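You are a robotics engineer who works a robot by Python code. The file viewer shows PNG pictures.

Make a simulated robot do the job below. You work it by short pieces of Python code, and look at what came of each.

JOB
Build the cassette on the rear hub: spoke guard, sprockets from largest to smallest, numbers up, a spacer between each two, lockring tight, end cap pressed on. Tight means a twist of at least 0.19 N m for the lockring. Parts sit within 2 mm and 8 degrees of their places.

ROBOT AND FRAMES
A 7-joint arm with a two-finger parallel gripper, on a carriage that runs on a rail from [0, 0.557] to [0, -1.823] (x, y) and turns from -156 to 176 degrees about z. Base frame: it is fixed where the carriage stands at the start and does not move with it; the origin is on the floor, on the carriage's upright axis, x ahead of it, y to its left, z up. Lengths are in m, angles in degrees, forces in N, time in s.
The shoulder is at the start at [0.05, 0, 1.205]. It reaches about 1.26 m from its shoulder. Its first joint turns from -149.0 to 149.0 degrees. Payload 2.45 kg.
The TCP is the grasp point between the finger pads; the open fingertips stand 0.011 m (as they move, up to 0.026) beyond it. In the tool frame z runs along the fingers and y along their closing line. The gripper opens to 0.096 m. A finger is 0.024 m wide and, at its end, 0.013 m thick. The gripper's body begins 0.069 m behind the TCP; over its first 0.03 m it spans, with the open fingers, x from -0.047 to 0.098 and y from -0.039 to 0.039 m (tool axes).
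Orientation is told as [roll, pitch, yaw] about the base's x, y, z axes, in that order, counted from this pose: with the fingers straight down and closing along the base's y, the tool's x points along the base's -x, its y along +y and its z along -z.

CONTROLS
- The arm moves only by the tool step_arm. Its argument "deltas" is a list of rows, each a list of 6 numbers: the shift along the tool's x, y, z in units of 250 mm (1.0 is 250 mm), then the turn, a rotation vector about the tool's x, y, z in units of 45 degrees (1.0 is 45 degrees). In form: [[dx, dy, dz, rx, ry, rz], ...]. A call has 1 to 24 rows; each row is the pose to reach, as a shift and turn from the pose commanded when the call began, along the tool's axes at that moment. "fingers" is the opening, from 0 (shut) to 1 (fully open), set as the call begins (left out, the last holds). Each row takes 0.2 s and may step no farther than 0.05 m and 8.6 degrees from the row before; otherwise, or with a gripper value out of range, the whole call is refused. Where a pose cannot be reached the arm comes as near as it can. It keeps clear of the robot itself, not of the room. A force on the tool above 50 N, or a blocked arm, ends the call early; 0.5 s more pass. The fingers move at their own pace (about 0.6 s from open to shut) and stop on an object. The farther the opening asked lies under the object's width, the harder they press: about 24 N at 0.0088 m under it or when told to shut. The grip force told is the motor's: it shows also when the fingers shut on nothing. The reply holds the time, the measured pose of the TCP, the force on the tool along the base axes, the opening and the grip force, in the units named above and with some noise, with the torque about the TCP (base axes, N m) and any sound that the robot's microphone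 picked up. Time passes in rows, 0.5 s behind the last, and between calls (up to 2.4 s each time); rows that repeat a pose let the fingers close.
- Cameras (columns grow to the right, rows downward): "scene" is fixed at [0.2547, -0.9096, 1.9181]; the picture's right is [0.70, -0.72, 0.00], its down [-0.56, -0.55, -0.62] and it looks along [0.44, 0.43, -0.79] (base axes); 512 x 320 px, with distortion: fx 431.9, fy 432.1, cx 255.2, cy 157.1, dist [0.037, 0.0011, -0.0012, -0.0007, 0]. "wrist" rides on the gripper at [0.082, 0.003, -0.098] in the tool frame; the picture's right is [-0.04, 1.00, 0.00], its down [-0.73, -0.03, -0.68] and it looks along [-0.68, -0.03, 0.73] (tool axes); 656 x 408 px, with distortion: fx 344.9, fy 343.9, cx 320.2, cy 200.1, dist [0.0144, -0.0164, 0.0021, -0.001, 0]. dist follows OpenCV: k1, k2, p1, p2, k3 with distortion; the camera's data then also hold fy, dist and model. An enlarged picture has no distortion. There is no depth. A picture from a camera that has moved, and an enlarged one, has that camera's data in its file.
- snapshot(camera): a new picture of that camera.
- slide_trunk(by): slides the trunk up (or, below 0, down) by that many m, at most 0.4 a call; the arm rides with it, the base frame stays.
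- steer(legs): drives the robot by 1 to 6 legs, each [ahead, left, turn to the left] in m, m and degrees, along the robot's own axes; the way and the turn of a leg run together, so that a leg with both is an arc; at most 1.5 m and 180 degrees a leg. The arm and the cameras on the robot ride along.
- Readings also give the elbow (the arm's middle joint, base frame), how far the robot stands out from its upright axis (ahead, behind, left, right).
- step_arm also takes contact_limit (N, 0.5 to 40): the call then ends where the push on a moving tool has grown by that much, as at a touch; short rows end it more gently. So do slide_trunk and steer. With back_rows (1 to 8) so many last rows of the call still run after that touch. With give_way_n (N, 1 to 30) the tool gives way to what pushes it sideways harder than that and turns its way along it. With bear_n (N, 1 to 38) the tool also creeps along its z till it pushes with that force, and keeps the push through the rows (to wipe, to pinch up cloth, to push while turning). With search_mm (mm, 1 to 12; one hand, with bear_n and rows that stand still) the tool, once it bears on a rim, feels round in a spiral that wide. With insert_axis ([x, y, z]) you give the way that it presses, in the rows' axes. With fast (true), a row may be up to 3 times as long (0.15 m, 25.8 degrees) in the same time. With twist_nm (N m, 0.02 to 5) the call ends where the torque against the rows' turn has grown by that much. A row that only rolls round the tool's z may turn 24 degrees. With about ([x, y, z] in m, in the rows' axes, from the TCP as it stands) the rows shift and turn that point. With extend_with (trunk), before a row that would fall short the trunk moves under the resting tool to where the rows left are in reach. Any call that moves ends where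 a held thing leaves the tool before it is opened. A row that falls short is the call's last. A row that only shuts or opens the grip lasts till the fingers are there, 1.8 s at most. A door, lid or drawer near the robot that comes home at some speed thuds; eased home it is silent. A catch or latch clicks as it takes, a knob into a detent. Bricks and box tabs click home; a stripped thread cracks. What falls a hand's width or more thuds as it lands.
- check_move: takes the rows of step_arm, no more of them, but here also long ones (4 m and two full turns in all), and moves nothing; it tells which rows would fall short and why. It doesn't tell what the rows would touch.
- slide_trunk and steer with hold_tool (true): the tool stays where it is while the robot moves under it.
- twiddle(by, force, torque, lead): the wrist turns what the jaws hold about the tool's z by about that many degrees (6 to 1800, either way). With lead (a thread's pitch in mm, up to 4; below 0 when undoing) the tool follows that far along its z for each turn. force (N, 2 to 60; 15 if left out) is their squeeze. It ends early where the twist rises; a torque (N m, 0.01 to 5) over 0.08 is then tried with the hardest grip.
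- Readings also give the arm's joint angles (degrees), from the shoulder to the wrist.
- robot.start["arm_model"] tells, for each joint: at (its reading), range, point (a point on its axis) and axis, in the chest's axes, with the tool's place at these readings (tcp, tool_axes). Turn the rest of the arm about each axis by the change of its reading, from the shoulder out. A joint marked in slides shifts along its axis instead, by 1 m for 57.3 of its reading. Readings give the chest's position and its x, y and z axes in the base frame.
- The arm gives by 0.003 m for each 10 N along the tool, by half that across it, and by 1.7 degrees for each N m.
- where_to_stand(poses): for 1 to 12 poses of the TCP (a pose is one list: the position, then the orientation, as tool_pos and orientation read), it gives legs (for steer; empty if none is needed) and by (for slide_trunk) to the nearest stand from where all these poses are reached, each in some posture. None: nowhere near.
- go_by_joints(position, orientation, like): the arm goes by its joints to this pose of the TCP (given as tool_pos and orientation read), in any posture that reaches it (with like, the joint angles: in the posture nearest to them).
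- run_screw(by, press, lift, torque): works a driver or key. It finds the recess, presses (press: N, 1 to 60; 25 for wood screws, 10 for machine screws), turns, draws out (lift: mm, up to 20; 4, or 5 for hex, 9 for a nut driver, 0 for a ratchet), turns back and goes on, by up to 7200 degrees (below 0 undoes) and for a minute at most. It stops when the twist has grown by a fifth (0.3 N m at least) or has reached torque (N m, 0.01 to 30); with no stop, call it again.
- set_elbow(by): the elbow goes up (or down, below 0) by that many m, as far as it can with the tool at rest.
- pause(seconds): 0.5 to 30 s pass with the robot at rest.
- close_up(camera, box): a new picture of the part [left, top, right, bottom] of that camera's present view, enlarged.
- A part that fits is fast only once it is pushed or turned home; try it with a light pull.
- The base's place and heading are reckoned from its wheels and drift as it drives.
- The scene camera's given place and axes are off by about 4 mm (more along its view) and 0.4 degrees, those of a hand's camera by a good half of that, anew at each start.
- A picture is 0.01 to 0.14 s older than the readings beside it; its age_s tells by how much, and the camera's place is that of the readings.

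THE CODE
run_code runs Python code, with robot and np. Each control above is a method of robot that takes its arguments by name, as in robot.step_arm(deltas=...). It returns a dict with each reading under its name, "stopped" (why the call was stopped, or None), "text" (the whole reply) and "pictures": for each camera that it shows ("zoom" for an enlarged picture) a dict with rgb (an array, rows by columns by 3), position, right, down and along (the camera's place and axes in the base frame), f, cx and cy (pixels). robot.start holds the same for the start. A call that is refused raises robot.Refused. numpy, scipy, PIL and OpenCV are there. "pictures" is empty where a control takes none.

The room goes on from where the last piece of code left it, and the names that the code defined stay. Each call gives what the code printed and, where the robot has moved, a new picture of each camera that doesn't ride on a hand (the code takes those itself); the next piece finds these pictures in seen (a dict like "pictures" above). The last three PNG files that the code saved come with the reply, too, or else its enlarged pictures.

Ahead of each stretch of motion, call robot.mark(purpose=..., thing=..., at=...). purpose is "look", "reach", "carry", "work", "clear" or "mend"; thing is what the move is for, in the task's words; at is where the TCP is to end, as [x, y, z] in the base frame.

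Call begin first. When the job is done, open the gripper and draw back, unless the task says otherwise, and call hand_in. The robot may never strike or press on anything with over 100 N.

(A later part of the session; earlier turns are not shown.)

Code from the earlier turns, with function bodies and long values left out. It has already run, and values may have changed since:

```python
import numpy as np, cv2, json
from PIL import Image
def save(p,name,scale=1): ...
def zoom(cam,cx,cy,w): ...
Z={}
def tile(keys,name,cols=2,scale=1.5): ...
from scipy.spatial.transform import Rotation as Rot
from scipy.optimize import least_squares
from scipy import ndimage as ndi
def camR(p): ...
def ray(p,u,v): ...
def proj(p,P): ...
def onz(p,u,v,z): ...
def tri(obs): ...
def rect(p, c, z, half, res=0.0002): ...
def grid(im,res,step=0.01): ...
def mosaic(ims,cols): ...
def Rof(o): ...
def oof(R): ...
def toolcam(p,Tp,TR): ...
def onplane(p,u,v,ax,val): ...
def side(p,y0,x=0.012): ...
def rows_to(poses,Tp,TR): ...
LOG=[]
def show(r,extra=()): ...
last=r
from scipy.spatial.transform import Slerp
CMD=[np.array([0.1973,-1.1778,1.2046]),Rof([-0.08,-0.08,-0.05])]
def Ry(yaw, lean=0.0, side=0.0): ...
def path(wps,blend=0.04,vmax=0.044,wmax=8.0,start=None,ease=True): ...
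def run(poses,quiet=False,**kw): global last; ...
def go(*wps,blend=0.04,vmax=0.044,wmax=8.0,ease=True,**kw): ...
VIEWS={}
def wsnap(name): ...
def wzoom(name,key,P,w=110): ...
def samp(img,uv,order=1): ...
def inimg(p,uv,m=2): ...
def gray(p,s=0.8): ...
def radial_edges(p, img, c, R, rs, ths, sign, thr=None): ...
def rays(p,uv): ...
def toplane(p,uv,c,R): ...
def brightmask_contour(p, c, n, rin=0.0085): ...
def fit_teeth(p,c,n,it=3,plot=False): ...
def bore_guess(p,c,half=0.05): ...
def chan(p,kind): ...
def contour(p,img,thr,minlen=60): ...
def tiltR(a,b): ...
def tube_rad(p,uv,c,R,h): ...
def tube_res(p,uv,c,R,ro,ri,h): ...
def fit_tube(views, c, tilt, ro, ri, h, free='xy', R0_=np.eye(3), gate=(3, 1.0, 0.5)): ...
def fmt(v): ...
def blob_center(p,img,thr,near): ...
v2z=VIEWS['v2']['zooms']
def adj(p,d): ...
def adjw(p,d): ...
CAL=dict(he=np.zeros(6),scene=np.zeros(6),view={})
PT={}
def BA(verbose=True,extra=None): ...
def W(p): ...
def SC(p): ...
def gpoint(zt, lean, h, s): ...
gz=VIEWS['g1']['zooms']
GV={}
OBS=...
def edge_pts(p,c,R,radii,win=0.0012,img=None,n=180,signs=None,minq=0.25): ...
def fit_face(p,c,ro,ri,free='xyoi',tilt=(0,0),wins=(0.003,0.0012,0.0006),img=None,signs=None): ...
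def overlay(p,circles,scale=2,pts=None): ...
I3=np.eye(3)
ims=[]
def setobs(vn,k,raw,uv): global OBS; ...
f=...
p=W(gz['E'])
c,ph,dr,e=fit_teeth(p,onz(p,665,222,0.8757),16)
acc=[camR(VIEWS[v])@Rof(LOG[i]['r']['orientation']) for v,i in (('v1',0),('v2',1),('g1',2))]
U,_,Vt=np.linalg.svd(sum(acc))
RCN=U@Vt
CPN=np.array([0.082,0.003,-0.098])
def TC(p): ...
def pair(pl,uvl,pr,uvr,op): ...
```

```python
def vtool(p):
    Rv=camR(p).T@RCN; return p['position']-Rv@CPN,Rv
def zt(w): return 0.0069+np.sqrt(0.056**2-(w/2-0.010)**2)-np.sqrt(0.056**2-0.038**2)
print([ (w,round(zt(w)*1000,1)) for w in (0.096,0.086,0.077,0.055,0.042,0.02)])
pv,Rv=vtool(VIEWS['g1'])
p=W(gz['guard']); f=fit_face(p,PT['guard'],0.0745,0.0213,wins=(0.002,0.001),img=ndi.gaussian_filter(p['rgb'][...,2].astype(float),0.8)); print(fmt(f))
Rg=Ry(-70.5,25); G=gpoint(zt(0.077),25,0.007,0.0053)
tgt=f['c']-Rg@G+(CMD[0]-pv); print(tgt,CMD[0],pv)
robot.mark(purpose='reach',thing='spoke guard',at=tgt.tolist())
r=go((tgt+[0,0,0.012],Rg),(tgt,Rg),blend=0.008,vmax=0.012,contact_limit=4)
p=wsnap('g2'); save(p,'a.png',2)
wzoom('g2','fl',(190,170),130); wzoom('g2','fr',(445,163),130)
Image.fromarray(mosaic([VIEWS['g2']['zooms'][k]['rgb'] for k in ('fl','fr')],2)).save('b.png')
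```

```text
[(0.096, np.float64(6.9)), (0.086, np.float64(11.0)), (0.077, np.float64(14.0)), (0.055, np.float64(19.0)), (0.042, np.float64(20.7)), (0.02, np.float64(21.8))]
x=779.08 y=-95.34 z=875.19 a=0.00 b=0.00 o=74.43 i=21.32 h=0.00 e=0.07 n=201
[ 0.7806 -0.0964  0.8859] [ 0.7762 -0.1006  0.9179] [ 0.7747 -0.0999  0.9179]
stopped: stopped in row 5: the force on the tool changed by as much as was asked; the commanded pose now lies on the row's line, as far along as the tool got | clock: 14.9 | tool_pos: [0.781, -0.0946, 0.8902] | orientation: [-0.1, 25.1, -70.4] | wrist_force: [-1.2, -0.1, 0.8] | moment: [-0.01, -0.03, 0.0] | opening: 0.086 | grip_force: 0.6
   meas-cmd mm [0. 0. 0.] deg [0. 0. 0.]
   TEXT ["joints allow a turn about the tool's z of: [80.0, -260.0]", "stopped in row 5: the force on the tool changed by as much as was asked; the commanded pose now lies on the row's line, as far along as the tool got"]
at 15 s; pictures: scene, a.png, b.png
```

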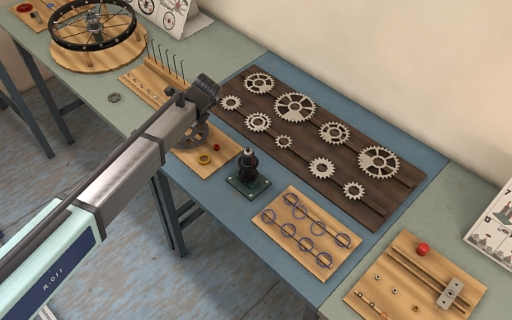

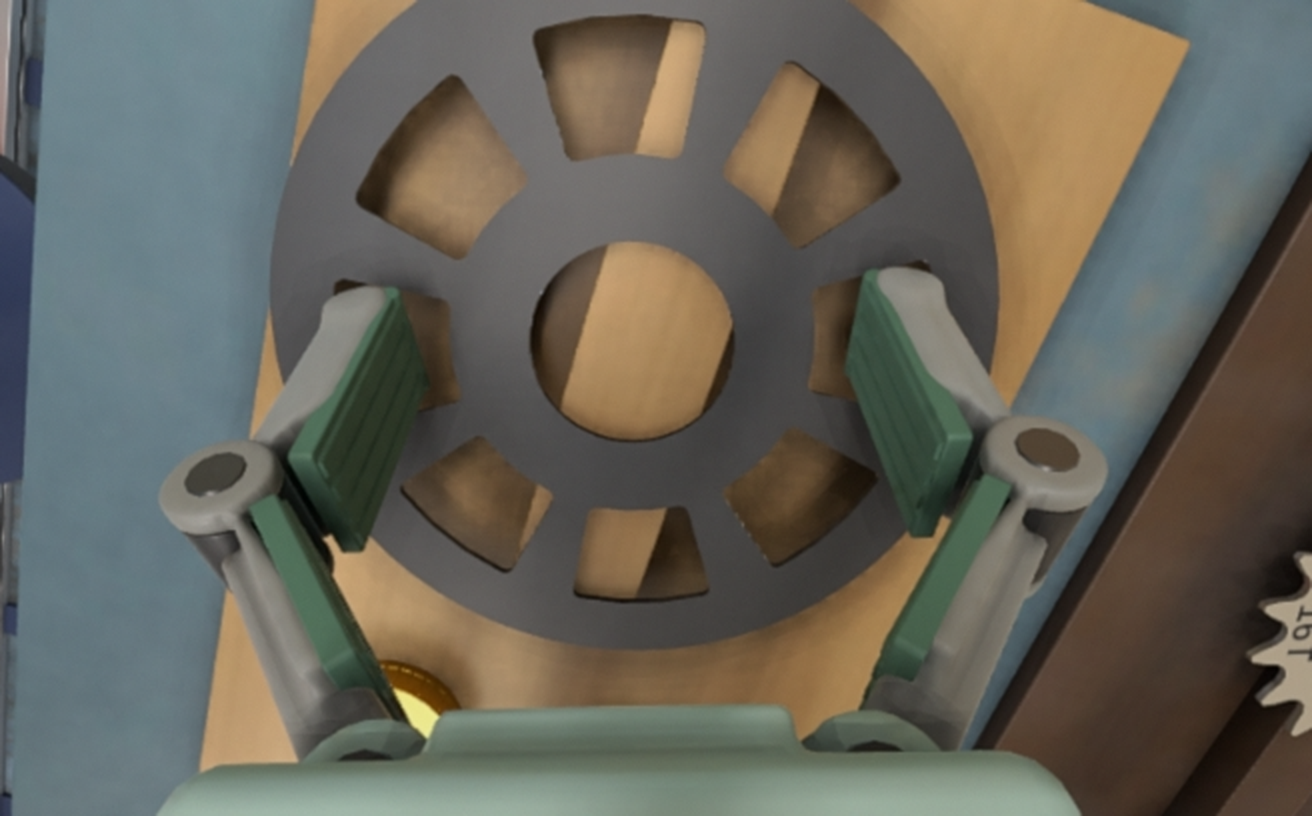

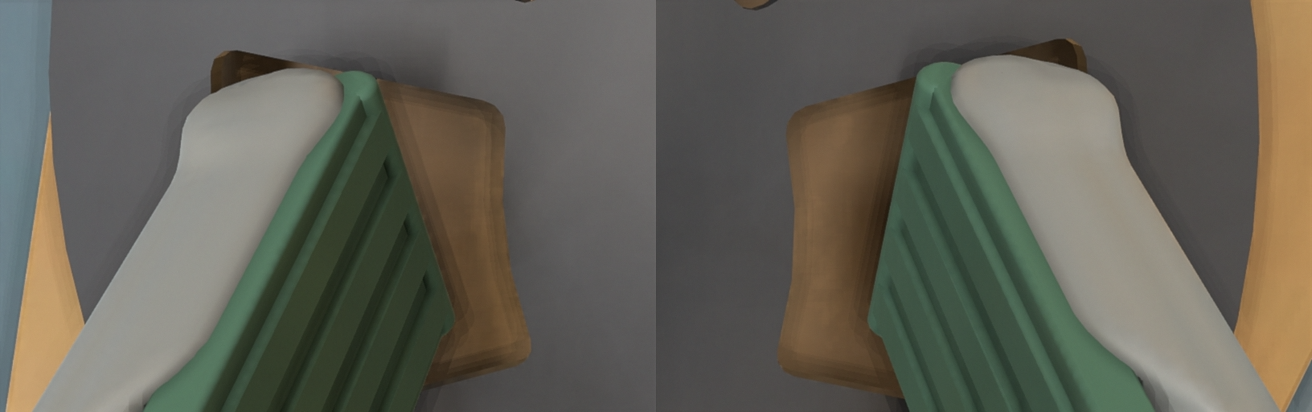

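```python
z=wzoom('g2','guard',(318,160),400); p=W(z); pv,Rv=vtool(VIEWS['g2']); print(pv,CMD[0])
f=fit_face(p,PT['guard'],0.0745,0.0213,wins=(0.002,0.001),img=ndi.gaussian_filter(p['rgb'][...,2].astype(float),0.8)); print(fmt(f))
f2=fit_face(p,f['c'],0.07443,0.02132,free='xyzab',wins=(0.002,0.001),img=ndi.gaussian_filter(p['rgb'][...,2].astype(float),0.8)); print(fmt(f2))
for sy in(-1,1):
    for sx in (-1,1):
        q=pv+Rv@np.array([sx*0.012,sy*0.043,0.011])-f['c']; print(sx,sy,q*1000,np.hypot(*q[:2])*1000,np.degrees(np.arctan2(q[1],q[0])))
print(LOG[-1]['r']['text'])
Z['t']=zoom('scene',190,135,86); save(Z['t'],'a.png',2)
```

```text
[ 0.7796 -0.0952  0.8902] [ 0.781  -0.0946  0.8902]
x=778.91 y=-95.17 z=875.19 a=0.00 b=0.00 o=73.97 i=21.13 h=0.00 e=0.05 n=196
x=778.99 y=-95.32 z=874.28 a=-0.05 b=0.09 o=74.43 i=21.32 h=0.00 e=0.05 n=194
-1 -1 [-37.781  -20.1839   0.0406] 42.83451167968125 -151.88734041014396
1 -1 [-44.9987   0.3226  10.2087] 44.99985594419156 179.5892994229048
-1 1 [43.3139  8.4445 -0.1316] 44.12938326628592 11.032089247672166
1 1 [36.0962 28.951  10.0365] 46.271984208894764 38.73141650579878
clock: 14.9
tool_pos: [0.781, -0.0946, 0.8902]
orientation: [-0.1, 25.1, -70.4]
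wrist_force: [-1.2, -0.1, 0.8]
moment: [-0.01, -0.03, 0.0]
opening: 0.086
grip_force: 0.6
joint angles: [-19.9, 81.7, 12.1, 8.4, 25.3, -82.4, 86.8]
elbow: [0.7176, -0.2143, 1.1002]
joints allow a turn about the tool's z of: [80.0, -260.0]
trunk travel left (down, up): [-0.71, 0.0]
robot x, y, heading: [-0.0039, -0.4557, 0.2]
stands out: [0.861, 0.267, 1.224, 1.576]
chest position: [0.0002, -0.4578, 1.2046]
chest axes: [[1.0, -0.0001, 0.0001], [0.0001, 1.0, 0.0], [-0.0001, 0.0, 1.0]]
stopped in row 5: the force on the tool changed by as much as was asked; the commanded pose now lies on the row's line, as far along as the tool got
at 15 s; pictures: a.png
```

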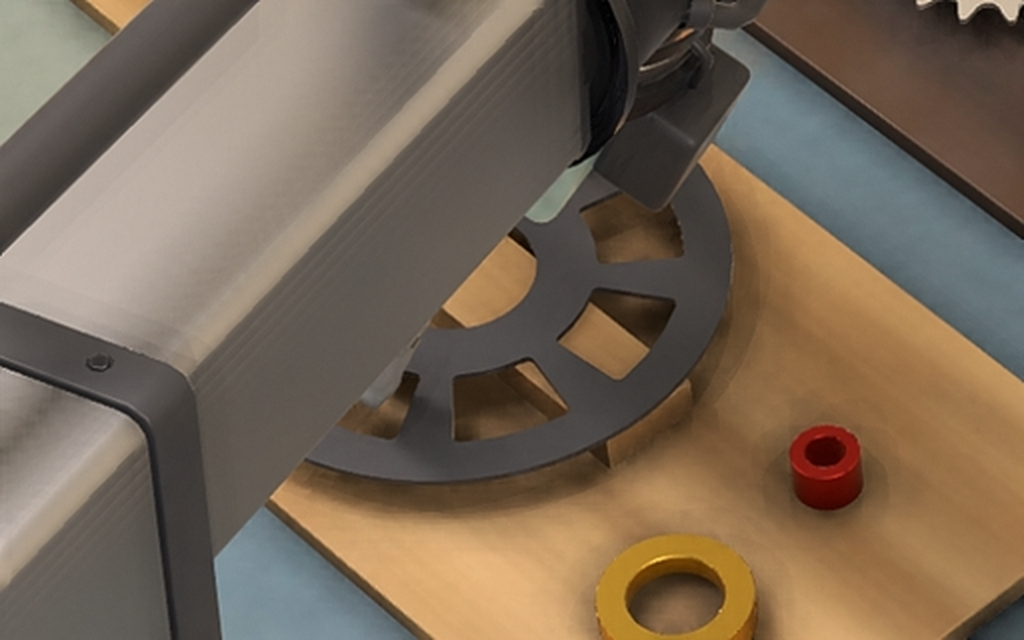

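```python
CMD[1]=Rg.copy(); CMD[0]=np.array([tgt[0],tgt[1],0.8902])
r=go((tgt,Rg),vmax=0.0012,ease=False,contact_limit=6)
p=wsnap('g3'); print(vtool(p)[0])
wzoom('g3','fl',(190,170),130); wzoom('g3','fr',(445,163),130)
Image.fromarray(mosaic([VIEWS['g3']['zooms'][k]['rgb'] for k in ('fl','fr')],2)).save('b.png')
```

```text
stopped: stopped in row 4: the force on the tool changed by as much as was asked; the commanded pose now lies on the row's line, as far along as the tool got | clock: 16.3 | tool_pos: [0.7809, -0.0946, 0.8901] | orientation: [0.0, 25.1, -70.4] | wrist_force: [0.3, -0.4, 1.6] | moment: [0.01, -0.02, -0.01] | opening: 0.086 | grip_force: 0.2
   meas-cmd mm [0. 0. 0.] deg [0. 0. 0.]
   TEXT ["joints allow a turn about the tool's z of: [80.0, -260.0]", "stopped in row 4: the force on the tool changed by as much as was asked; the commanded pose now lies on the row's line, as far along as the tool got"]
[ 0.7795 -0.0953  0.8901]
at 16 s; pictures: scene, b.png
```

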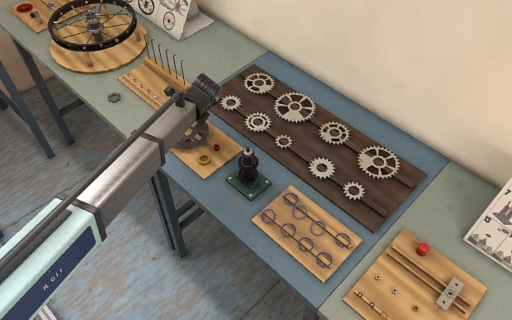

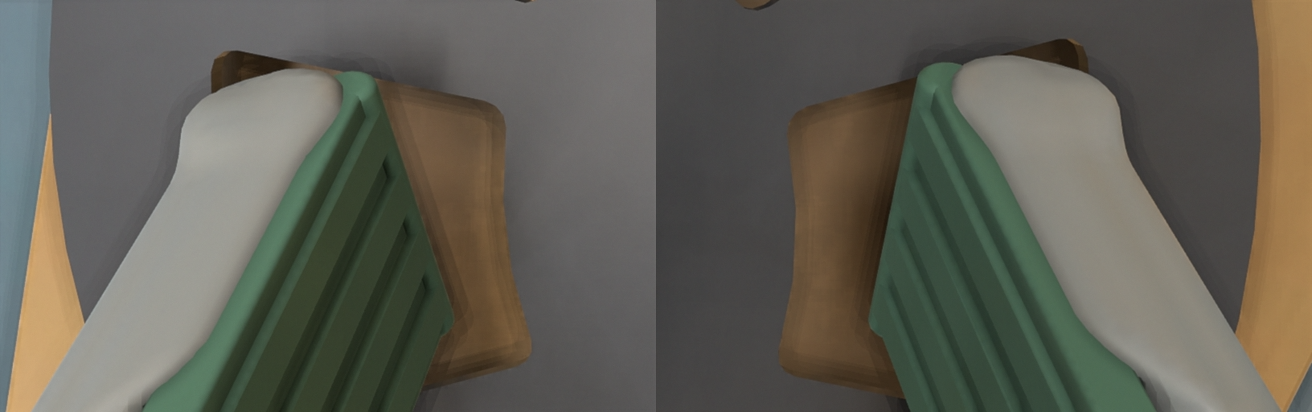

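```python
CMD[0]=np.array([tgt[0],tgt[1],0.8901])
hp=W(v2z['hub']); ht=W(v2z['top']); hs=SC(Z['hub2'])
for q in (hp,ht): q.update(adjw(q,CAL['view']['v2']))
ax=PT['axle'][:2]
# flange holes, both views
hw=np.array([(414,440),(376,355),(374,261),(412,171),(486,97),(591,47),(709,34),(825,58),(921,115),(987,195),(1012,289),(999,381),(950,462)])/2-0.25
hsn=np.array([(587,396),(538,454),(512,522),(519,593),(557,658),(622,709),(704,740),(796,745),(885,726),(960,684),(1011,625),(1033,555),(1024,484),(985,421)])/3-0.33
def fr_(x):
    c=np.array(x[:3])/1000; return np.r_[np.linalg.norm(toplane(hp,hw,c,I3),axis=1)*1000-x[3],np.linalg.norm(toplane(hs,hsn,c,I3),axis=1)*1000-x[3]]
s=least_squares(fr_,[788,-373,950,26]); print('flange',s.x,np.abs(s.fun).max()); HUB=s.x[:2]/1000
def prof(p,u,v):
    # for a point facing the camera on the near side: returns list of (r,z) on that ray
    d=ray(p,u,v); return [(round(float(np.linalg.norm((p['position']+d*(z-p['position'][2])/d[2])[:2]-HUB))*1000,2),z) for z in np.arange(0.95,1.02,0.002)]
def circ2(uvw,pw,uvs,x0):
    f=lambda x:np.r_[np.linalg.norm(toplane(pw,np.array(uvw,float),np.array([*HUB,x[0]/1000]),I3),axis=1)*1000-x[1],np.linalg.norm(toplane(hs,np.array(uvs,float),np.array([*HUB,x[0]/1000]),I3),axis=1)*1000-x[1]]
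    s=least_squares(f,x0); return s.x,np.abs(s.fun).max()
print('collar top',circ2(np.array([(443,330),(700,134),(940,340),(520,190),(870,200)])/2,hp,np.array([(572,515),(775,672),(975,520)])/3,[955,20]))
print('boss top',circ2(np.array([(405,440),(892,450),(490,600),(810,603)])/2,ht,np.array([(641,225),(899,228),(700,143),(845,148)])/3,[1002,12.5]))
print('axle base',circ2(np.array([(553,460),(650,404),(743,460)])/2,ht,np.array([(719,215),(768,254),(818,215)])/3,[1002,5]))
print('boss base',circ2(np.array([(650,200),(480,250),(820,255)])/2,ht,np.array([(770,366),(680,335),(850,342)])/3,[996,12.5]))
print('spline foot',circ2(np.array([(661,171),(748,174),(595,192),(810,195)])/2,hp,np.array([(705,637),(752,644),(822,640),(870,622)])/3,[955,17.3]))
print('axle top',tri([(hs,769/3,116/3),(ht,649/2,686/2)]))
for (u,v) in [(556,160),(777,165),(398,262),(918,283),(360,428),(930,440)]:
    q=onz(ht,u/2,v/2,0.9958)[:2]-HUB; print('spline tip',np.hypot(*q)*1000,np.degrees(np.arctan2(q[1],q[0])))
q=onz(ht,387/2,356/2,0.996)[:2]-HUB; print('dot',np.hypot(*q)*1000,np.degrees(np.arctan2(q[1],q[0])))
for (u,v) in [(498,120),(597,97),(733,100),(830,131)]:
    q=onz(ht,u/2,v/2,0.9925)[:2]-HUB; print('spline shoulder',np.hypot(*q)*1000,np.degrees(np.arctan2(q[1],q[0])))
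ims=[rect(SC(Z['B']),PT['B'],PT['B'][2],0.025,0.0000625),rect(W(v2z['G']),PT['G'],PT['G'][2],0.025,0.0000625)]
Image.fromarray(np.hstack([grid(i,0.0000625,0.004) for i in ims])).save('a.png')
```

```text
flange [ 788.4856 -373.3897  952.6646   25.993 ] 0.1358849744444548
collar top (array([956.8724,  19.9233]), np.float64(0.3292634634945202))
boss top (array([1002.2499,   12.3713]), np.float64(0.745953995657386))
axle base (array([1003.2632,    4.8234]), np.float64(0.18706938080006896))
boss base (array([995.1282,  11.7903]), np.float64(0.6027990978436097))
spline foot (array([957.0327,  16.9808]), np.float64(0.36162686296164637))
axle top (array([ 0.7889, -0.3732,  1.0178]), [0.1, 0.1])
spline tip 14.888842796612904 -149.80959073678306
spline tip 15.33880214648269 167.76776796556638
spline tip 14.718698038020325 -108.9554573172467
spline tip 15.232328300772167 127.61079962165216
spline tip 15.303602284798252 -64.41628893052577
spline tip 15.54020830978359 87.14309791160842
dot 13.409153682446362 -84.52046327545747
spline shoulder 16.0135214607137 -139.67073629140864
spline shoulder 15.812807668846588 -158.33918487179983
spline shoulder 16.037248203322754 177.08355814418294
spline shoulder 16.370826728899583 158.42924016145528
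at 16 s; pictures: a.png
```

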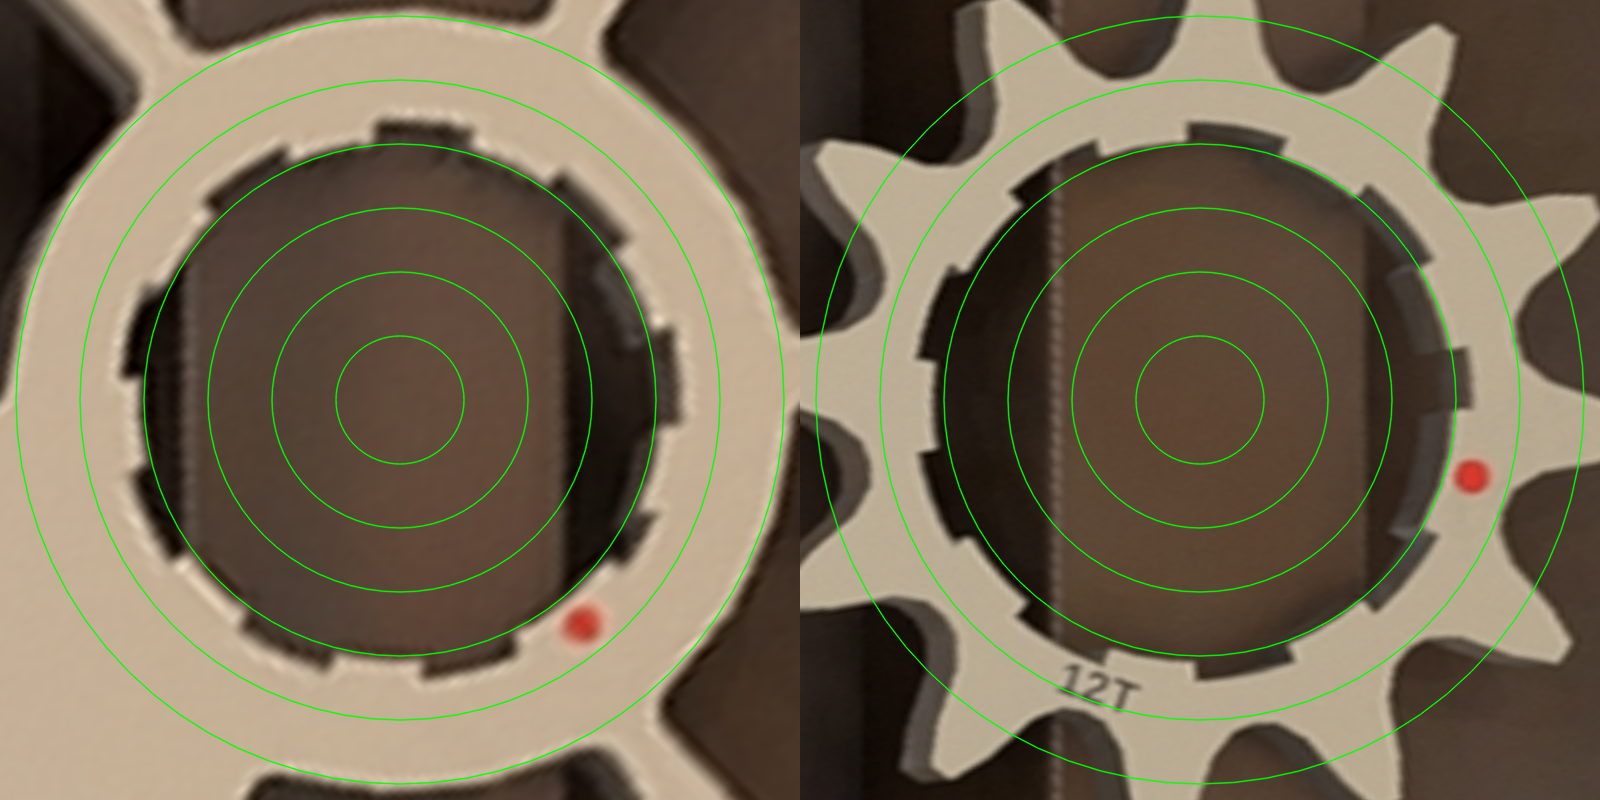

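```python
gc=np.array([0.7790,-0.0953,0.8751]); bias=np.array([0.0012,-0.0008,0.0])
Rg=Ry(-90); xp=np.sqrt(0.0213**2-0.012**2); wg=0.0744-xp; off=(0.0744+xp)/2; print(wg,off)
hov=gc+[-off,0,0.006+zt(0.062)]+bias
robot.mark(purpose='mend',thing='spoke guard',at=(hov-[0,0,0.0075]).tolist())
r=go((CMD[0]+[0,0,0.014],CMD[1]),vmax=0.03,quiet=True) if False else None
r=go((CMD[0]+[-0.004,0,0.022],Ry(-72,23)),(hov+[0.006,0,0.012],Ry(-88,2)),(hov,Rg),blend=0.015,vmax=0.03,fingers=0.062/0.096) if False else None
poses=path([(CMD[0]+[0,0,0.024],Ry(-72,23)),(hov+[0.004,0,0.012],Ry(-88,2)),(hov,Rg)],blend=0.015,vmax=0.03)
print(len(poses),[round(p[0][2],4) for p in poses])
# first rise clear with the fingers as they are, then narrow them on the way
r=run(poses[:2],quiet=True); r=run(poses[2:],fingers=0.062/0.096)
p=wsnap('g4'); save(p,'a.png',2); print(vtool(p)[0]-CMD[0])
```

```text
0.05680198874872504 0.045999005625637475
6 [np.float64(0.905), np.float64(0.913), np.float64(0.9124), np.float64(0.9113), np.float64(0.908), np.float64(0.8988)]
stopped: None | clock: 18.5 | tool_pos: [0.7329, -0.0954, 0.9] | orientation: [0.3, -0.2, -90.0] | wrist_force: [-0.6, -0.3, -1.0] | moment: [-0.01, -0.01, -0.03] | opening: 0.0622 | grip_force: 0.1
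   meas-cmd mm [-1.301   0.7     1.2205] deg [-0.2    -0.3     0.0005]
   TEXT ["joints allow a turn about the tool's z of: [50.0, -290.0]"]
[-0.0007  0.0011  0.0011]
at 19 s; pictures: scene, a.png
```

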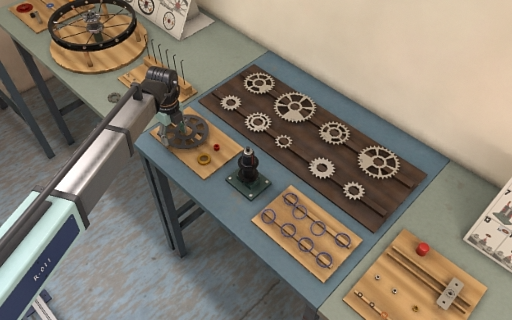

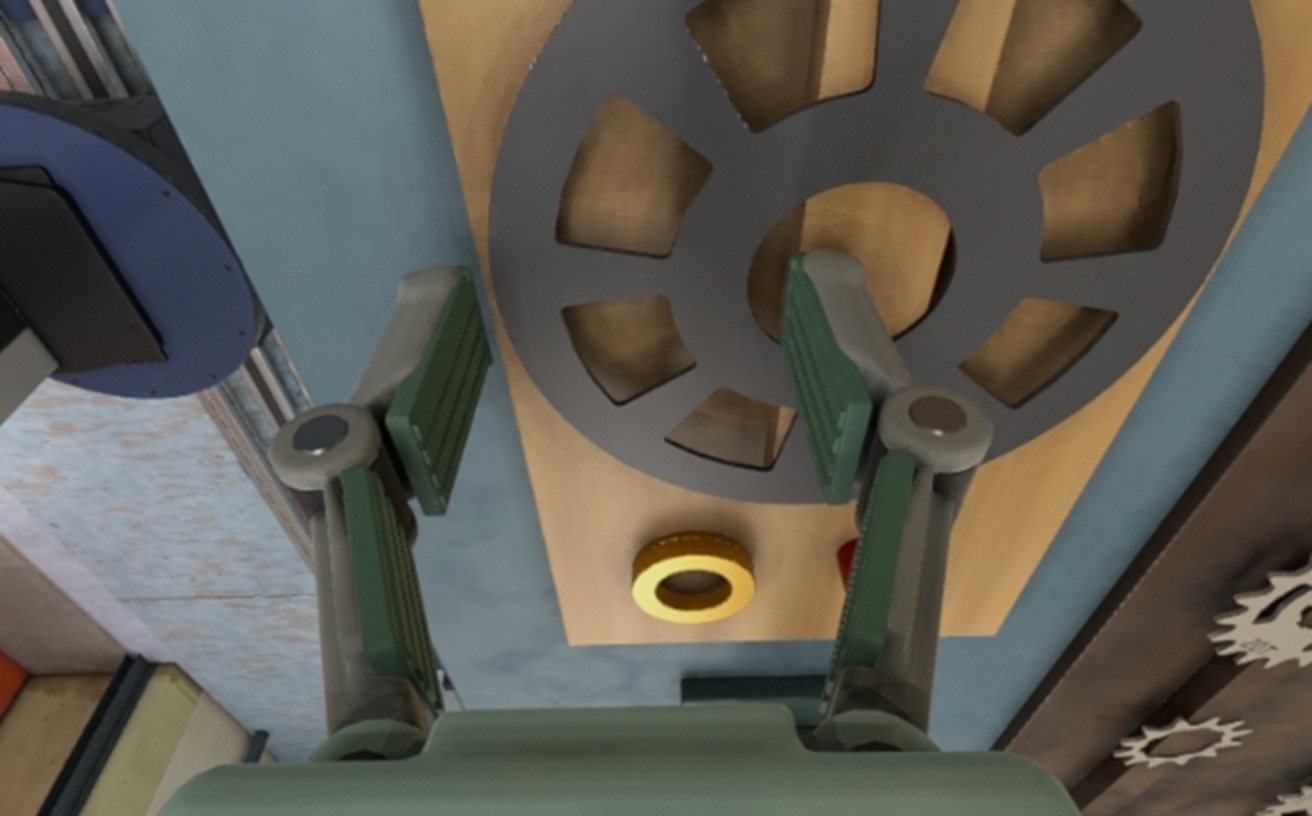

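```python
z=wzoom('g4','guard',(435,135),420); wzoom('g4','fl',(228,155),110); wzoom('g4','fr',(410,150),110); wzoom('g4','lock',(346,290),110); wzoom('g4','G',(592,371),110)
g4=VIEWS['g4']['zooms']; p=W(z); pv,Rv=vtool(VIEWS['g4'])
blue=lambda p: ndi.gaussian_filter(p['rgb'][...,2].astype(float),0.8)
f=fit_face(p,PT['guard'],0.0745,0.0213,wins=(0.002,0.001),img=blue(p)); print(fmt(f)); setobs('g4','guard',z,proj(p,f['c'])[0])
f2=fit_face(p,f['c'],0.07443,0.02132,free='xyzab',wins=(0.002,0.001),img=blue(p)); print(fmt(f2), Rv.T@(f2['c']-pv)*1000)
q=W(g4['lock']); fl_=fit_face(q,PT['lock'],0.0203,0.013,signs=(-1,1),wins=(0.003,0.0015,0.0008)); print(fmt(fl_)); setobs('g4','lock',g4['lock'],proj(q,fl_['c'])[0])
q=W(g4['G']); c,ph,dr,e=fit_teeth(q,PT['G'],12); print(c,ph,dr,e); setobs('g4','G',g4['G'],proj(q,c)[0])
Image.fromarray(mosaic([g4['fl']['rgb'],g4['fr']['rgb'],cv2.resize(overlay(p,[(f['c'],I3,f['o']/1000),(f['c'],I3,f['i']/1000)]),(656,412)),g4['G']['rgb']],2)).save('a.png')
BA(False); print({k:PT[k]*1000 for k in('guard','axle','B')},CAL['view']['g4'])
```

```text
x=778.77 y=-93.95 z=875.19 a=0.00 b=0.00 o=74.67 i=21.36 h=0.00 e=0.05 n=224
x=778.67 y=-93.73 z=875.52 a=-0.06 b=-0.02 o=74.43 i=21.32 h=0.00 e=0.05 n=226 [ 1.328  45.0578 24.589 ]
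x=747.63 y=-219.18 z=870.86 a=0.00 b=0.00 o=20.57 i=13.23 h=0.00 e=0.02 n=333
[ 0.9686 -0.3454  0.8749] 10.719436087478934 -3.588363132610585 0.9130386308962759
he [ 2.655  -0.809   1.3873  0.0972 -0.2066  0.1595] sd [0.9531 1.2791 1.5261 0.0965 0.1103 0.1193]
scene [ 3.9292  1.2697 -0.2317 -0.1044 -0.5426  0.0199] cost 22.257918086871058 53
{'guard': array([779.3875, -94.768 , 873.1764]), 'axle': array([ 789.0392, -372.6592, 1016.0593]), 'B': array([1114.0944, -273.3322,  872.437 ])} [-0.0294 -0.2192  0.1317 -0.0373 -0.0323 -0.0795]
at 19 s; pictures: a.png
```

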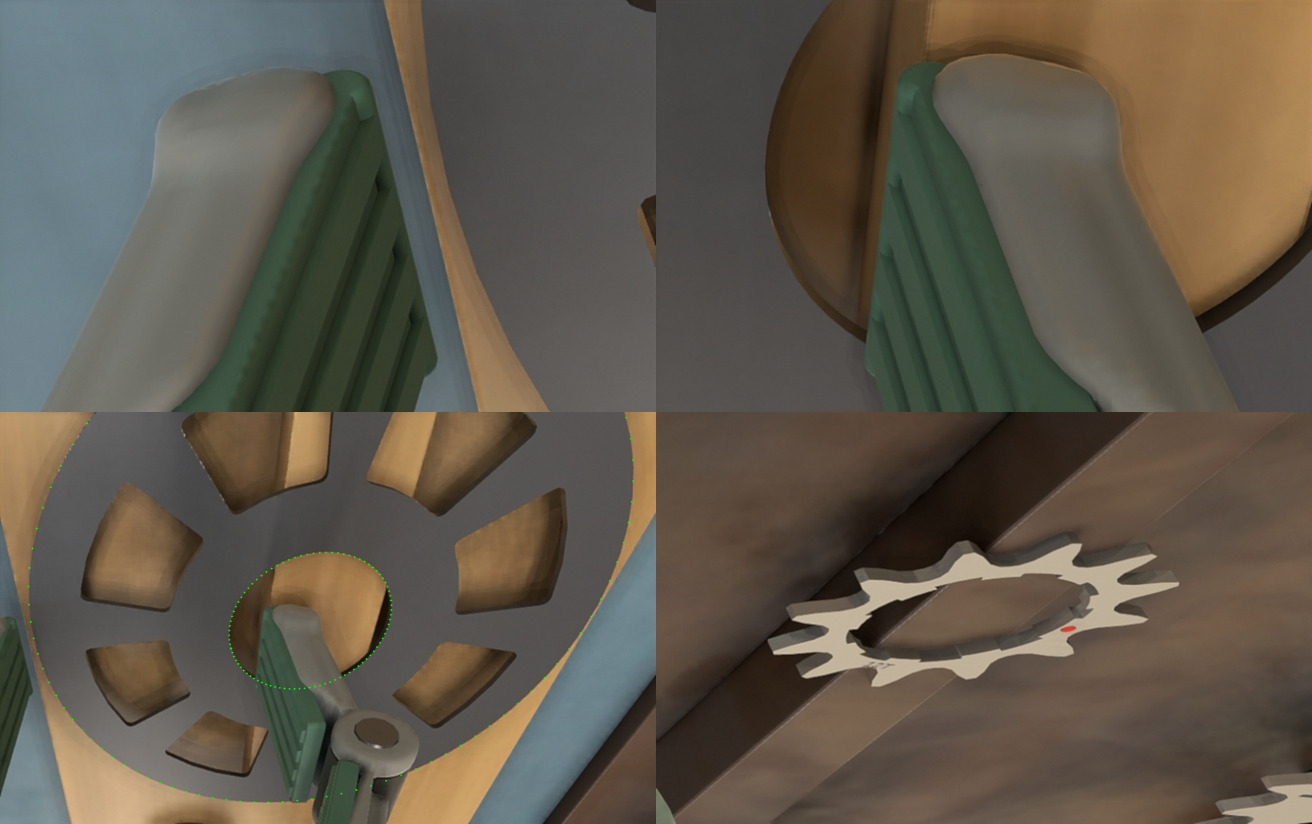

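```python
q=W(g4['G']); c,ph,dr,e=fit_teeth(q,onz(q,315,205,PT['G'][2]),12); print(c,ph,dr,e)
OBS=[o for o in OBS if (o[0],o[1])!=('g4','G')]
if e<0.15: setobs('g4','G',g4['G'],proj(q,c)[0])
FP=[((gz['fl'],(386,88),gz['fr'],(248,80),0.086),(gz['fl'],(476,370),gz['fr'],(190,372),0.086)),
    ((g4['fl'],(372,90),g4['fr'],(898-656,83),0.0622),(g4['fl'],(436,362),g4['fr'],(865-656,363),0.0622))]
def extra(he,sc,vw,pt):
    old=CAL['he']; CAL['he']=he; r=[]
    for a,b in FP:
        n=np.mean(pair(*a),0); f=np.mean(pair(*b),0); r+=[n[1]/0.2,f[1]/0.2,(n[0]+f[0])/2/0.4]
    CAL['he']=old; return r
BA(True,extra)
for a,b in FP: print(a[-1],pair(*a),pair(*b))
```

```text
[ 0.9703 -0.3482  0.8724] 10.846466713171166 -3.4786023538019997 0.9197478761904406
he [ 2.1578 -0.4964  0.1172  0.1363 -0.1689  0.1481] sd [0.2687 1.2226 1.3141 0.0992 0.0973 0.0952]
scene [ 4.3291 -0.2092  0.2748 -0.0413 -0.5147  0.0536] cost 18.876681880125425 57
g1 [ 0.0629  0.1035 -0.1086  0.0054  0.0025 -0.0096]
g4 [-0.0636 -0.2195  0.0957 -0.0082  0.0007 -0.0062]
v1 [ 0.3023 -0.1919 -0.6518 -0.0129  0.0309  0.0146]
v2 [-0.3133  0.3129  0.6649  0.0187 -0.0222 -0.0212]
A [1112.971  -103.6369  873.889 ] [1.1 1.1 2. ]
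B [1113.0612 -273.6041  873.8846] [1.1 0.9 2. ]
C [1113.0908 -443.4291  873.8841] [1.2 0.8 2. ]
D [1113.3149 -613.2977  873.9003] [1.4 0.9 2. ]
E [ 972.9457 -103.9756  873.8851] [0.8 0.9 2. ]
F [ 973.1057 -233.4676  873.8911] [0.8 0.7 2. ]
G [ 969.8703 -350.5412  873.8956] [0.8 0.6 2. ]
H [ 973.2085 -504.4547  873.8887] [0.9 0.7 2. ]
I [ 973.0834 -623.2704  873.8827] [1.  0.8 2. ]
axle [ 788.4596 -373.0606 1017.3039] [1.3 0.8 2.4]
b1 [ 823.0394 -697.0514  872.3254] [0.9 0.8 2. ]
b2 [ 805.1115 -626.1138  868.9394] [0.9 0.7 2.1]
b3 [ 808.5369 -556.6244  869.7041] [0.7 0.6 2. ]
b4 [ 823.1666 -511.1977  872.3021] [0.7 0.5 2. ]
bolt1 [ 754.2083 -417.1809  866.8846] [0.5 0.5 2. ]
bolt2 [ 754.0426 -329.3816  866.9238] [0.5 0.5 2. ]
bolt3 [ 822.3396 -417.3887  866.8834] [0.7 0.5 2. ]
f1 [ 743.0618 -697.0381  872.3199] [0.8 0.8 2. ]
f2 [ 743.046  -635.1041  872.3174] [0.7 0.7 2. ]
f3 [ 743.076  -573.2081  872.3114] [0.7 0.6 2. ]
f4 [ 735.8472 -503.5259  871.2422] [3.5 2.8 7.7]
guard [779.0015 -94.4237 873.8898] [0.5 0.7 1.9]
hdot [ 789.48   -386.6007  995.2211] [0.7 0.5 1.9]
lock [ 747.5285 -219.4766  869.9227] [0.5 0.7 1.9]
0.086 (array([ 11.7972, -42.974 ,  11.404 ]), array([11.8147, 43.026 , 11.4153])) (array([-11.3132, -43.0207,  10.9896]), array([-11.3449,  42.9793,  10.9623]))
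0.0622 (array([ 10.9345, -31.0751,  18.6997]), array([11.0682, 31.1249, 18.7815])) (array([-11.8084, -31.1194,  18.3735]), array([-11.7726,  31.0806,  18.4025]))
at 19 s; pictures: none, as the robot has not moved
```

```python
def zt(w): return 0.0123+np.sqrt(0.058**2-(w/2-0.0065)**2)-0.04507
p=W(g4['guard']); f=fit_face(p,PT['guard'],0.0745,0.0213,wins=(0.002,0.001),img=blue(p)); print(fmt(f)); RG=(f['o']/1000,f['i']/1000)
f2=fit_face(p,f['c'],*RG,free='xyzab',wins=(0.002,0.001),img=blue(p)); t=Rv.T@(f2['c']-pv); print(fmt(f2),t*1000)
xp=np.sqrt(RG[1]**2-0.012**2); wg=RG[0]-xp; off=(RG[0]+xp)/2; print(wg,off,zt(0.0622))
d=f['c']+[-off,0,0]-pv; tgt=CMD[0]+[d[0],d[1],0]; zend=CMD[0][2]+d[2]+zt(0.0622)-0.0015; print(d,tgt,zend)
robot.mark(purpose='reach',thing='spoke guard',at=[tgt[0],tgt[1],zend])
r=go(([tgt[0],tgt[1],zend+0.004],Rg),([tgt[0],tgt[1],zend-0.002],Rg),blend=0.002,vmax=0.003,ease=False,contact_limit=3)
CMD[0][:2]=tgt[:2]; CMD[1]=Rg.copy()
p=wsnap('g5'); pv,Rv=vtool(p); print(pv)
z=wzoom('g5','guard',(435,150),420); p=W(z); f2=fit_face(p,PT['guard'],*RG,free='xyzab',wins=(0.002,0.001),img=blue(p)); print(fmt(f2),Rv.T@(f2['c']-pv)*1000)
wzoom('g5','fl',(228,155),110); wzoom('g5','fr',(410,155),110)
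Image.fromarray(mosaic([VIEWS['g5']['zooms'][k]['rgb'] for k in ('fl','fr')],2)).save('b.png')
```

```text
x=779.01 y=-93.86 z=873.89 a=0.00 b=0.00 o=75.08 i=21.47 h=0.00 e=0.05 n=224
x=779.02 y=-93.88 z=873.84 a=-0.06 b=-0.03 o=75.08 i=21.47 h=0.00 e=0.05 n=224 [ 1.1754 45.4051 26.2711]
0.05727329081781847 0.0464405451845906 0.01975466087467867
[-0.0009  0.0011 -0.026 ] [ 0.7333 -0.095   0.8988] 0.8910197489360197
stopped: stopped in row 4: the force on the tool changed by as much as was asked; the commanded pose now lies on the row's line, as far along as the tool got | clock: 20.1 | tool_pos: [0.7322, -0.0949, 0.8917] | orientation: [0.3, -0.2, -90.0] | wrist_force: [-0.3, -0.2, 1.6] | moment: [-0.03, 0.0, -0.01] | opening: 0.0622 | grip_force: 0.4
   meas-cmd mm [0. 0. 0.] deg [0. 0. 0.]
   TEXT ["joints allow a turn about the tool's z of: [50.0, -290.0]", "stopped in row 4: the force on the tool changed by as much as was asked; the commanded pose now lies on the row's line, as far along as the tool got"]
[ 0.7333 -0.0949  0.8925]
x=779.57 y=-94.48 z=874.02 a=-0.13 b=0.04 o=75.08 i=21.47 h=0.00 e=0.05 n=215 [ 0.5059 46.1847 18.7798]
at 20 s; pictures: scene, b.png
```

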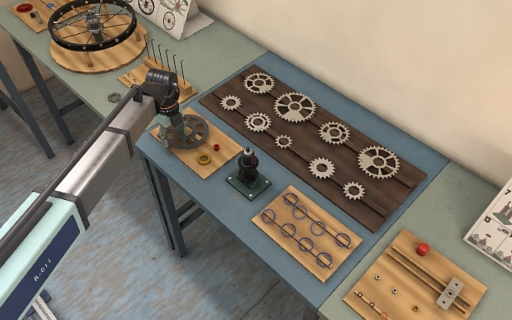

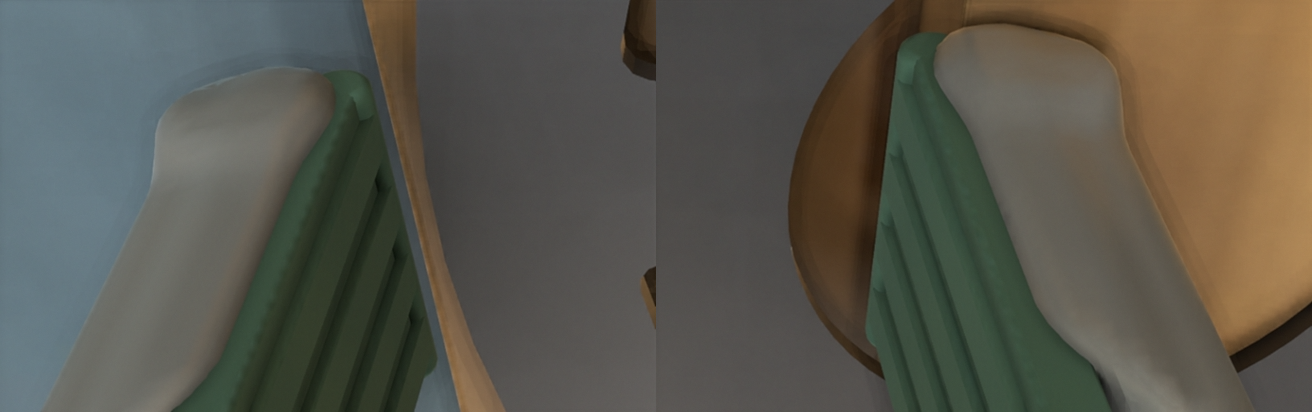

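```python
import re
def run(poses,quiet=False,**kw):
    global last
    while poses:
        k=len(poses) if len(poses)<=24 else (len(poses)+1)//2 if len(poses)<=48 else 24
        part,poses=poses[:k],poses[k:]
        r=robot.step_arm(deltas=rows_to(part,*CMD),**kw); last=r
        mp,mR=np.array(r['tool_pos']),Rof(r['orientation'])
        if r['stopped']:
            m=re.search(r'row (\d+)',r['stopped']); i=int(m.group(1))-1 if m else len(part)-1
            if "row's line" in r['stopped']:
                a=part[i-1] if i>0 else (CMD[0].copy(),CMD[1].copy()); b=part[i]; d=b[0]-a[0]
                if np.linalg.norm(d)>1e-5:
                    t=((mp-a[0])@d)/(d@d); CMD[0]=a[0]+t*d
                    CMD[1]=Slerp([0,1],Rot.from_matrix([a[1],b[1]]))(float(np.clip(t,0,1))).as_matrix()
                else: CMD[0],CMD[1]=b[0].copy(),mR
            else: CMD[0],CMD[1]=mp,mR
        else: CMD[0],CMD[1]=part[-1][0].copy(),part[-1][1].copy()
        LOG.append(dict(cmd=CMD[0].copy(),cmdR=CMD[1].copy(),p=mp,R=mR,r={a:b for a,b in r.items() if a!='pictures'}))
        ex=[l for l in r['text'].split('\n') if l.split(':')[0] not in ('clock','tool_pos','orientation','wrist_force','moment','opening','grip_force','joint angles','elbow','trunk travel left (down, up)','robot x, y, heading','stands out','chest position','chest axes',"joints allow a turn about the tool's z of") and l!=r['stopped']]
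        if not quiet or r['stopped']:
            show(r); print('   meas-cmd mm',((mp-CMD[0])*1000).round(1),'deg',Rot.from_matrix(mR@CMD[1].T).as_rotvec(degrees=True).round(2))
        if ex: print('   TEXT',ex)
        if r['stopped']: break
    return r
def grip(w,n=1,dz=0.,**kw): return run([(CMD[0]+[0,0,dz],CMD[1].copy())]*n,fingers=float(np.clip(w/0.096,0,1)),**kw)
CMD[0]=pv.copy()
robot.mark(purpose='reach',thing='spoke guard',at=CMD[0].tolist())
r=grip(0.0525)
p=wsnap('g6'); pv,Rv=vtool(p); print(pv)
z=wzoom('g6','guard',(435,150),420); p=W(z); f2=fit_face(p,PT['guard'],*RG,free='xyzab',wins=(0.002,0.001),img=blue(p)); print(fmt(f2),Rv.T@(f2['c']-pv)*1000)
wzoom('g6','fl',(235,155),110); wzoom('g6','fr',(405,155),110)
Image.fromarray(mosaic([VIEWS['g6']['zooms'][k]['rgb'] for k in ('fl','fr')],2)).save('b.png')
```

```text
stopped: None | clock: 20.7 | tool_pos: [0.7321, -0.0949, 0.8937] | orientation: [0.5, -0.1, -90.0] | wrist_force: [0.7, -1.5, 2.3] | moment: [0.04, -0.14, -0.09] | opening: 0.0564 | grip_force: 8.4
   meas-cmd mm [-1.2  0.   1.2] deg [-0.1 -0.5  0. ]
   TEXT ['mean force: [0.92, -0.37, 2.1]']
[ 0.733  -0.0945  0.894 ]
x=779.96 y=-95.54 z=874.57 a=0.16 b=-0.15 o=75.08 i=21.47 h=0.00 e=0.07 n=209 [-0.9725 46.7187 19.8776]
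at 21 s; pictures: scene, b.png
```

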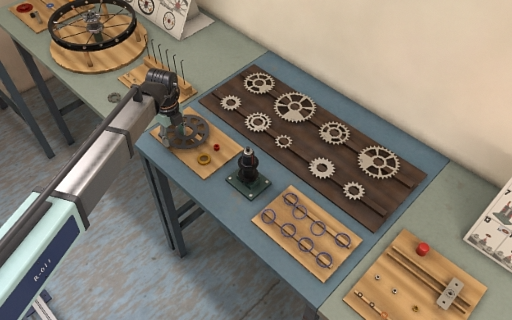

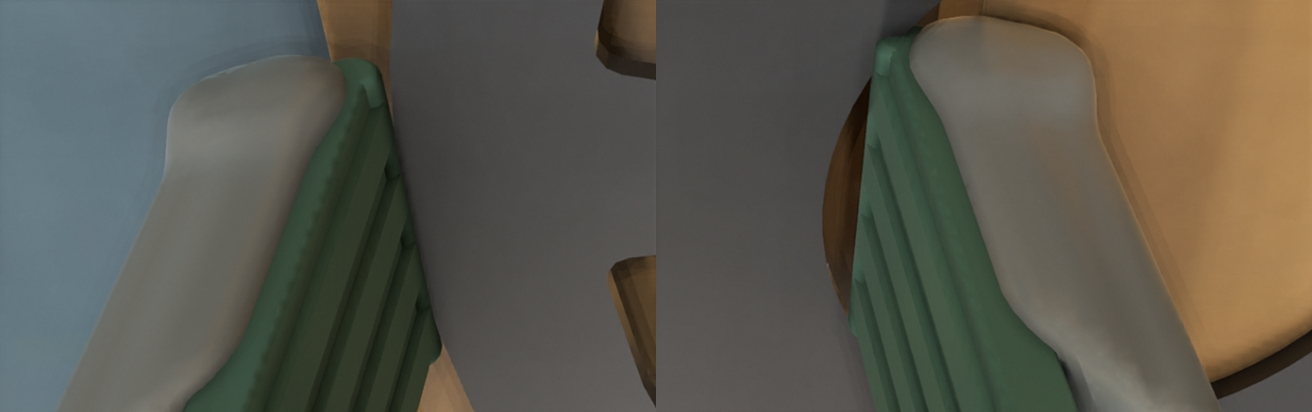

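```python
robot.mark(purpose='carry',thing='spoke guard',at=[0.742,-0.373,1.04])
r=go((CMD[0]+[0,0,0.025],Rg),vmax=0.015)
def held_guard(name):
    p=wsnap(name); pv,Rv=vtool(p); z=wzoom(name,'guard',(435,150),420); q=TC(z); q2=W(z)
    f=fit_face(q2,pv+Rv@HG,*RG,free='xyzab',wins=(0.002,0.001),img=blue(q2)); t=Rv.T@(f['c']-pv)
    print('view tool',pv,(pv-CMD[0])*1000,'guard',fmt(f),'in tool',t*1000); return f,t,pv,Rv
HG=np.array([-0.001,0.0467,0.0199]); f,HG,pv,Rv=held_guard('g7')
save(VIEWS['g7'],'a.png',2)
```

```text
stopped: None | clock: 22.0 | tool_pos: [0.7332, -0.0953, 0.9173] | orientation: [-0.2, -0.1, -89.9] | wrist_force: [-0.5, 0.8, -0.2] | moment: [-0.01, 0.0, 0.03] | opening: 0.0564 | grip_force: 8.8
   meas-cmd mm [-0.1 -0.4 -0.2] deg [-0.1  0.2  0.1]
view tool [ 0.7337 -0.0949  0.918 ] [0.4394 0.0061 0.4357] guard x=780.46 y=-96.11 z=897.87 a=-0.10 b=0.50 o=75.08 i=21.47 h=0.00 e=0.05 n=223 in tool [-1.0681 46.7774 20.0254]
at 22 s; pictures: scene, a.png
```

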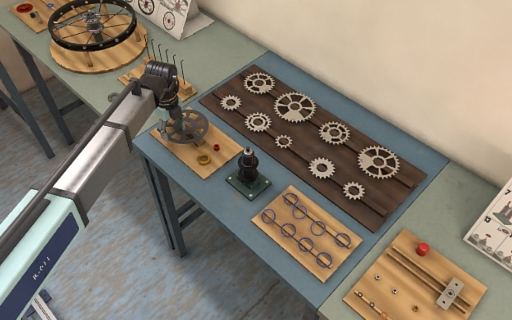

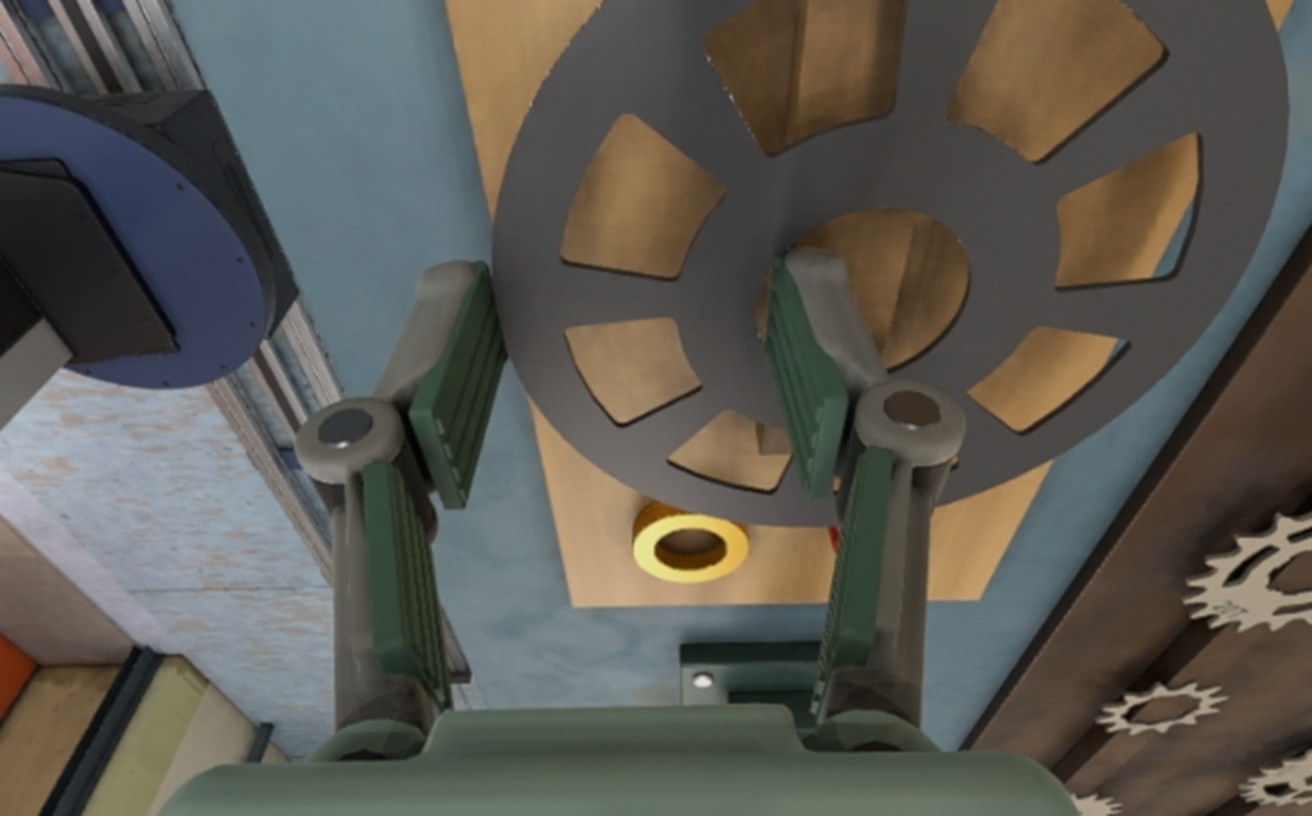

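```python
HUB=np.array([0.7883,-0.3732]); ZAX=1.0173
tcp=np.r_[HUB,ZAX+0.006]-Rg@HG; print(tcp)
robot.mark(purpose='carry',thing='spoke guard',at=tcp.tolist())
r=go(([0.736,-0.14,1.03],Rg),([0.740,-0.27,1.065],Rg),(tcp+[0,0,0.016],Rg),(tcp,Rg),blend=[0.06,0.05,0.015],vmax=0.036)
f,HG2,pv,Rv=held_guard('g8')
save(VIEWS['g8'],'a.png',2)
Z['t']=zoom('scene',248,152,86); save(Z['t'],'b.png',2)
```

```text
[ 0.7415 -0.3721  1.0433]
stopped: None | clock: 25.0 | tool_pos: [0.7393, -0.3722, 1.043] | orientation: [-0.2, -0.1, -89.9] | wrist_force: [0.4, 0.0, -0.9] | moment: [0.01, -0.02, 0.01] | opening: 0.0564 | grip_force: 8.2
   meas-cmd mm [-2.2 -0.1 -0.3] deg [-0.1  0.2  0.1]
view tool [ 0.7388 -0.3726  1.0436] [-2.7431 -0.4212  0.3202] guard x=785.47 y=-373.67 z=1023.46 a=-0.07 b=0.58 o=75.08 i=21.47 h=0.00 e=0.05 n=194 in tool [-0.9957 46.7692 20.0159]
at 25 s; pictures: scene, a.png, b.png
```

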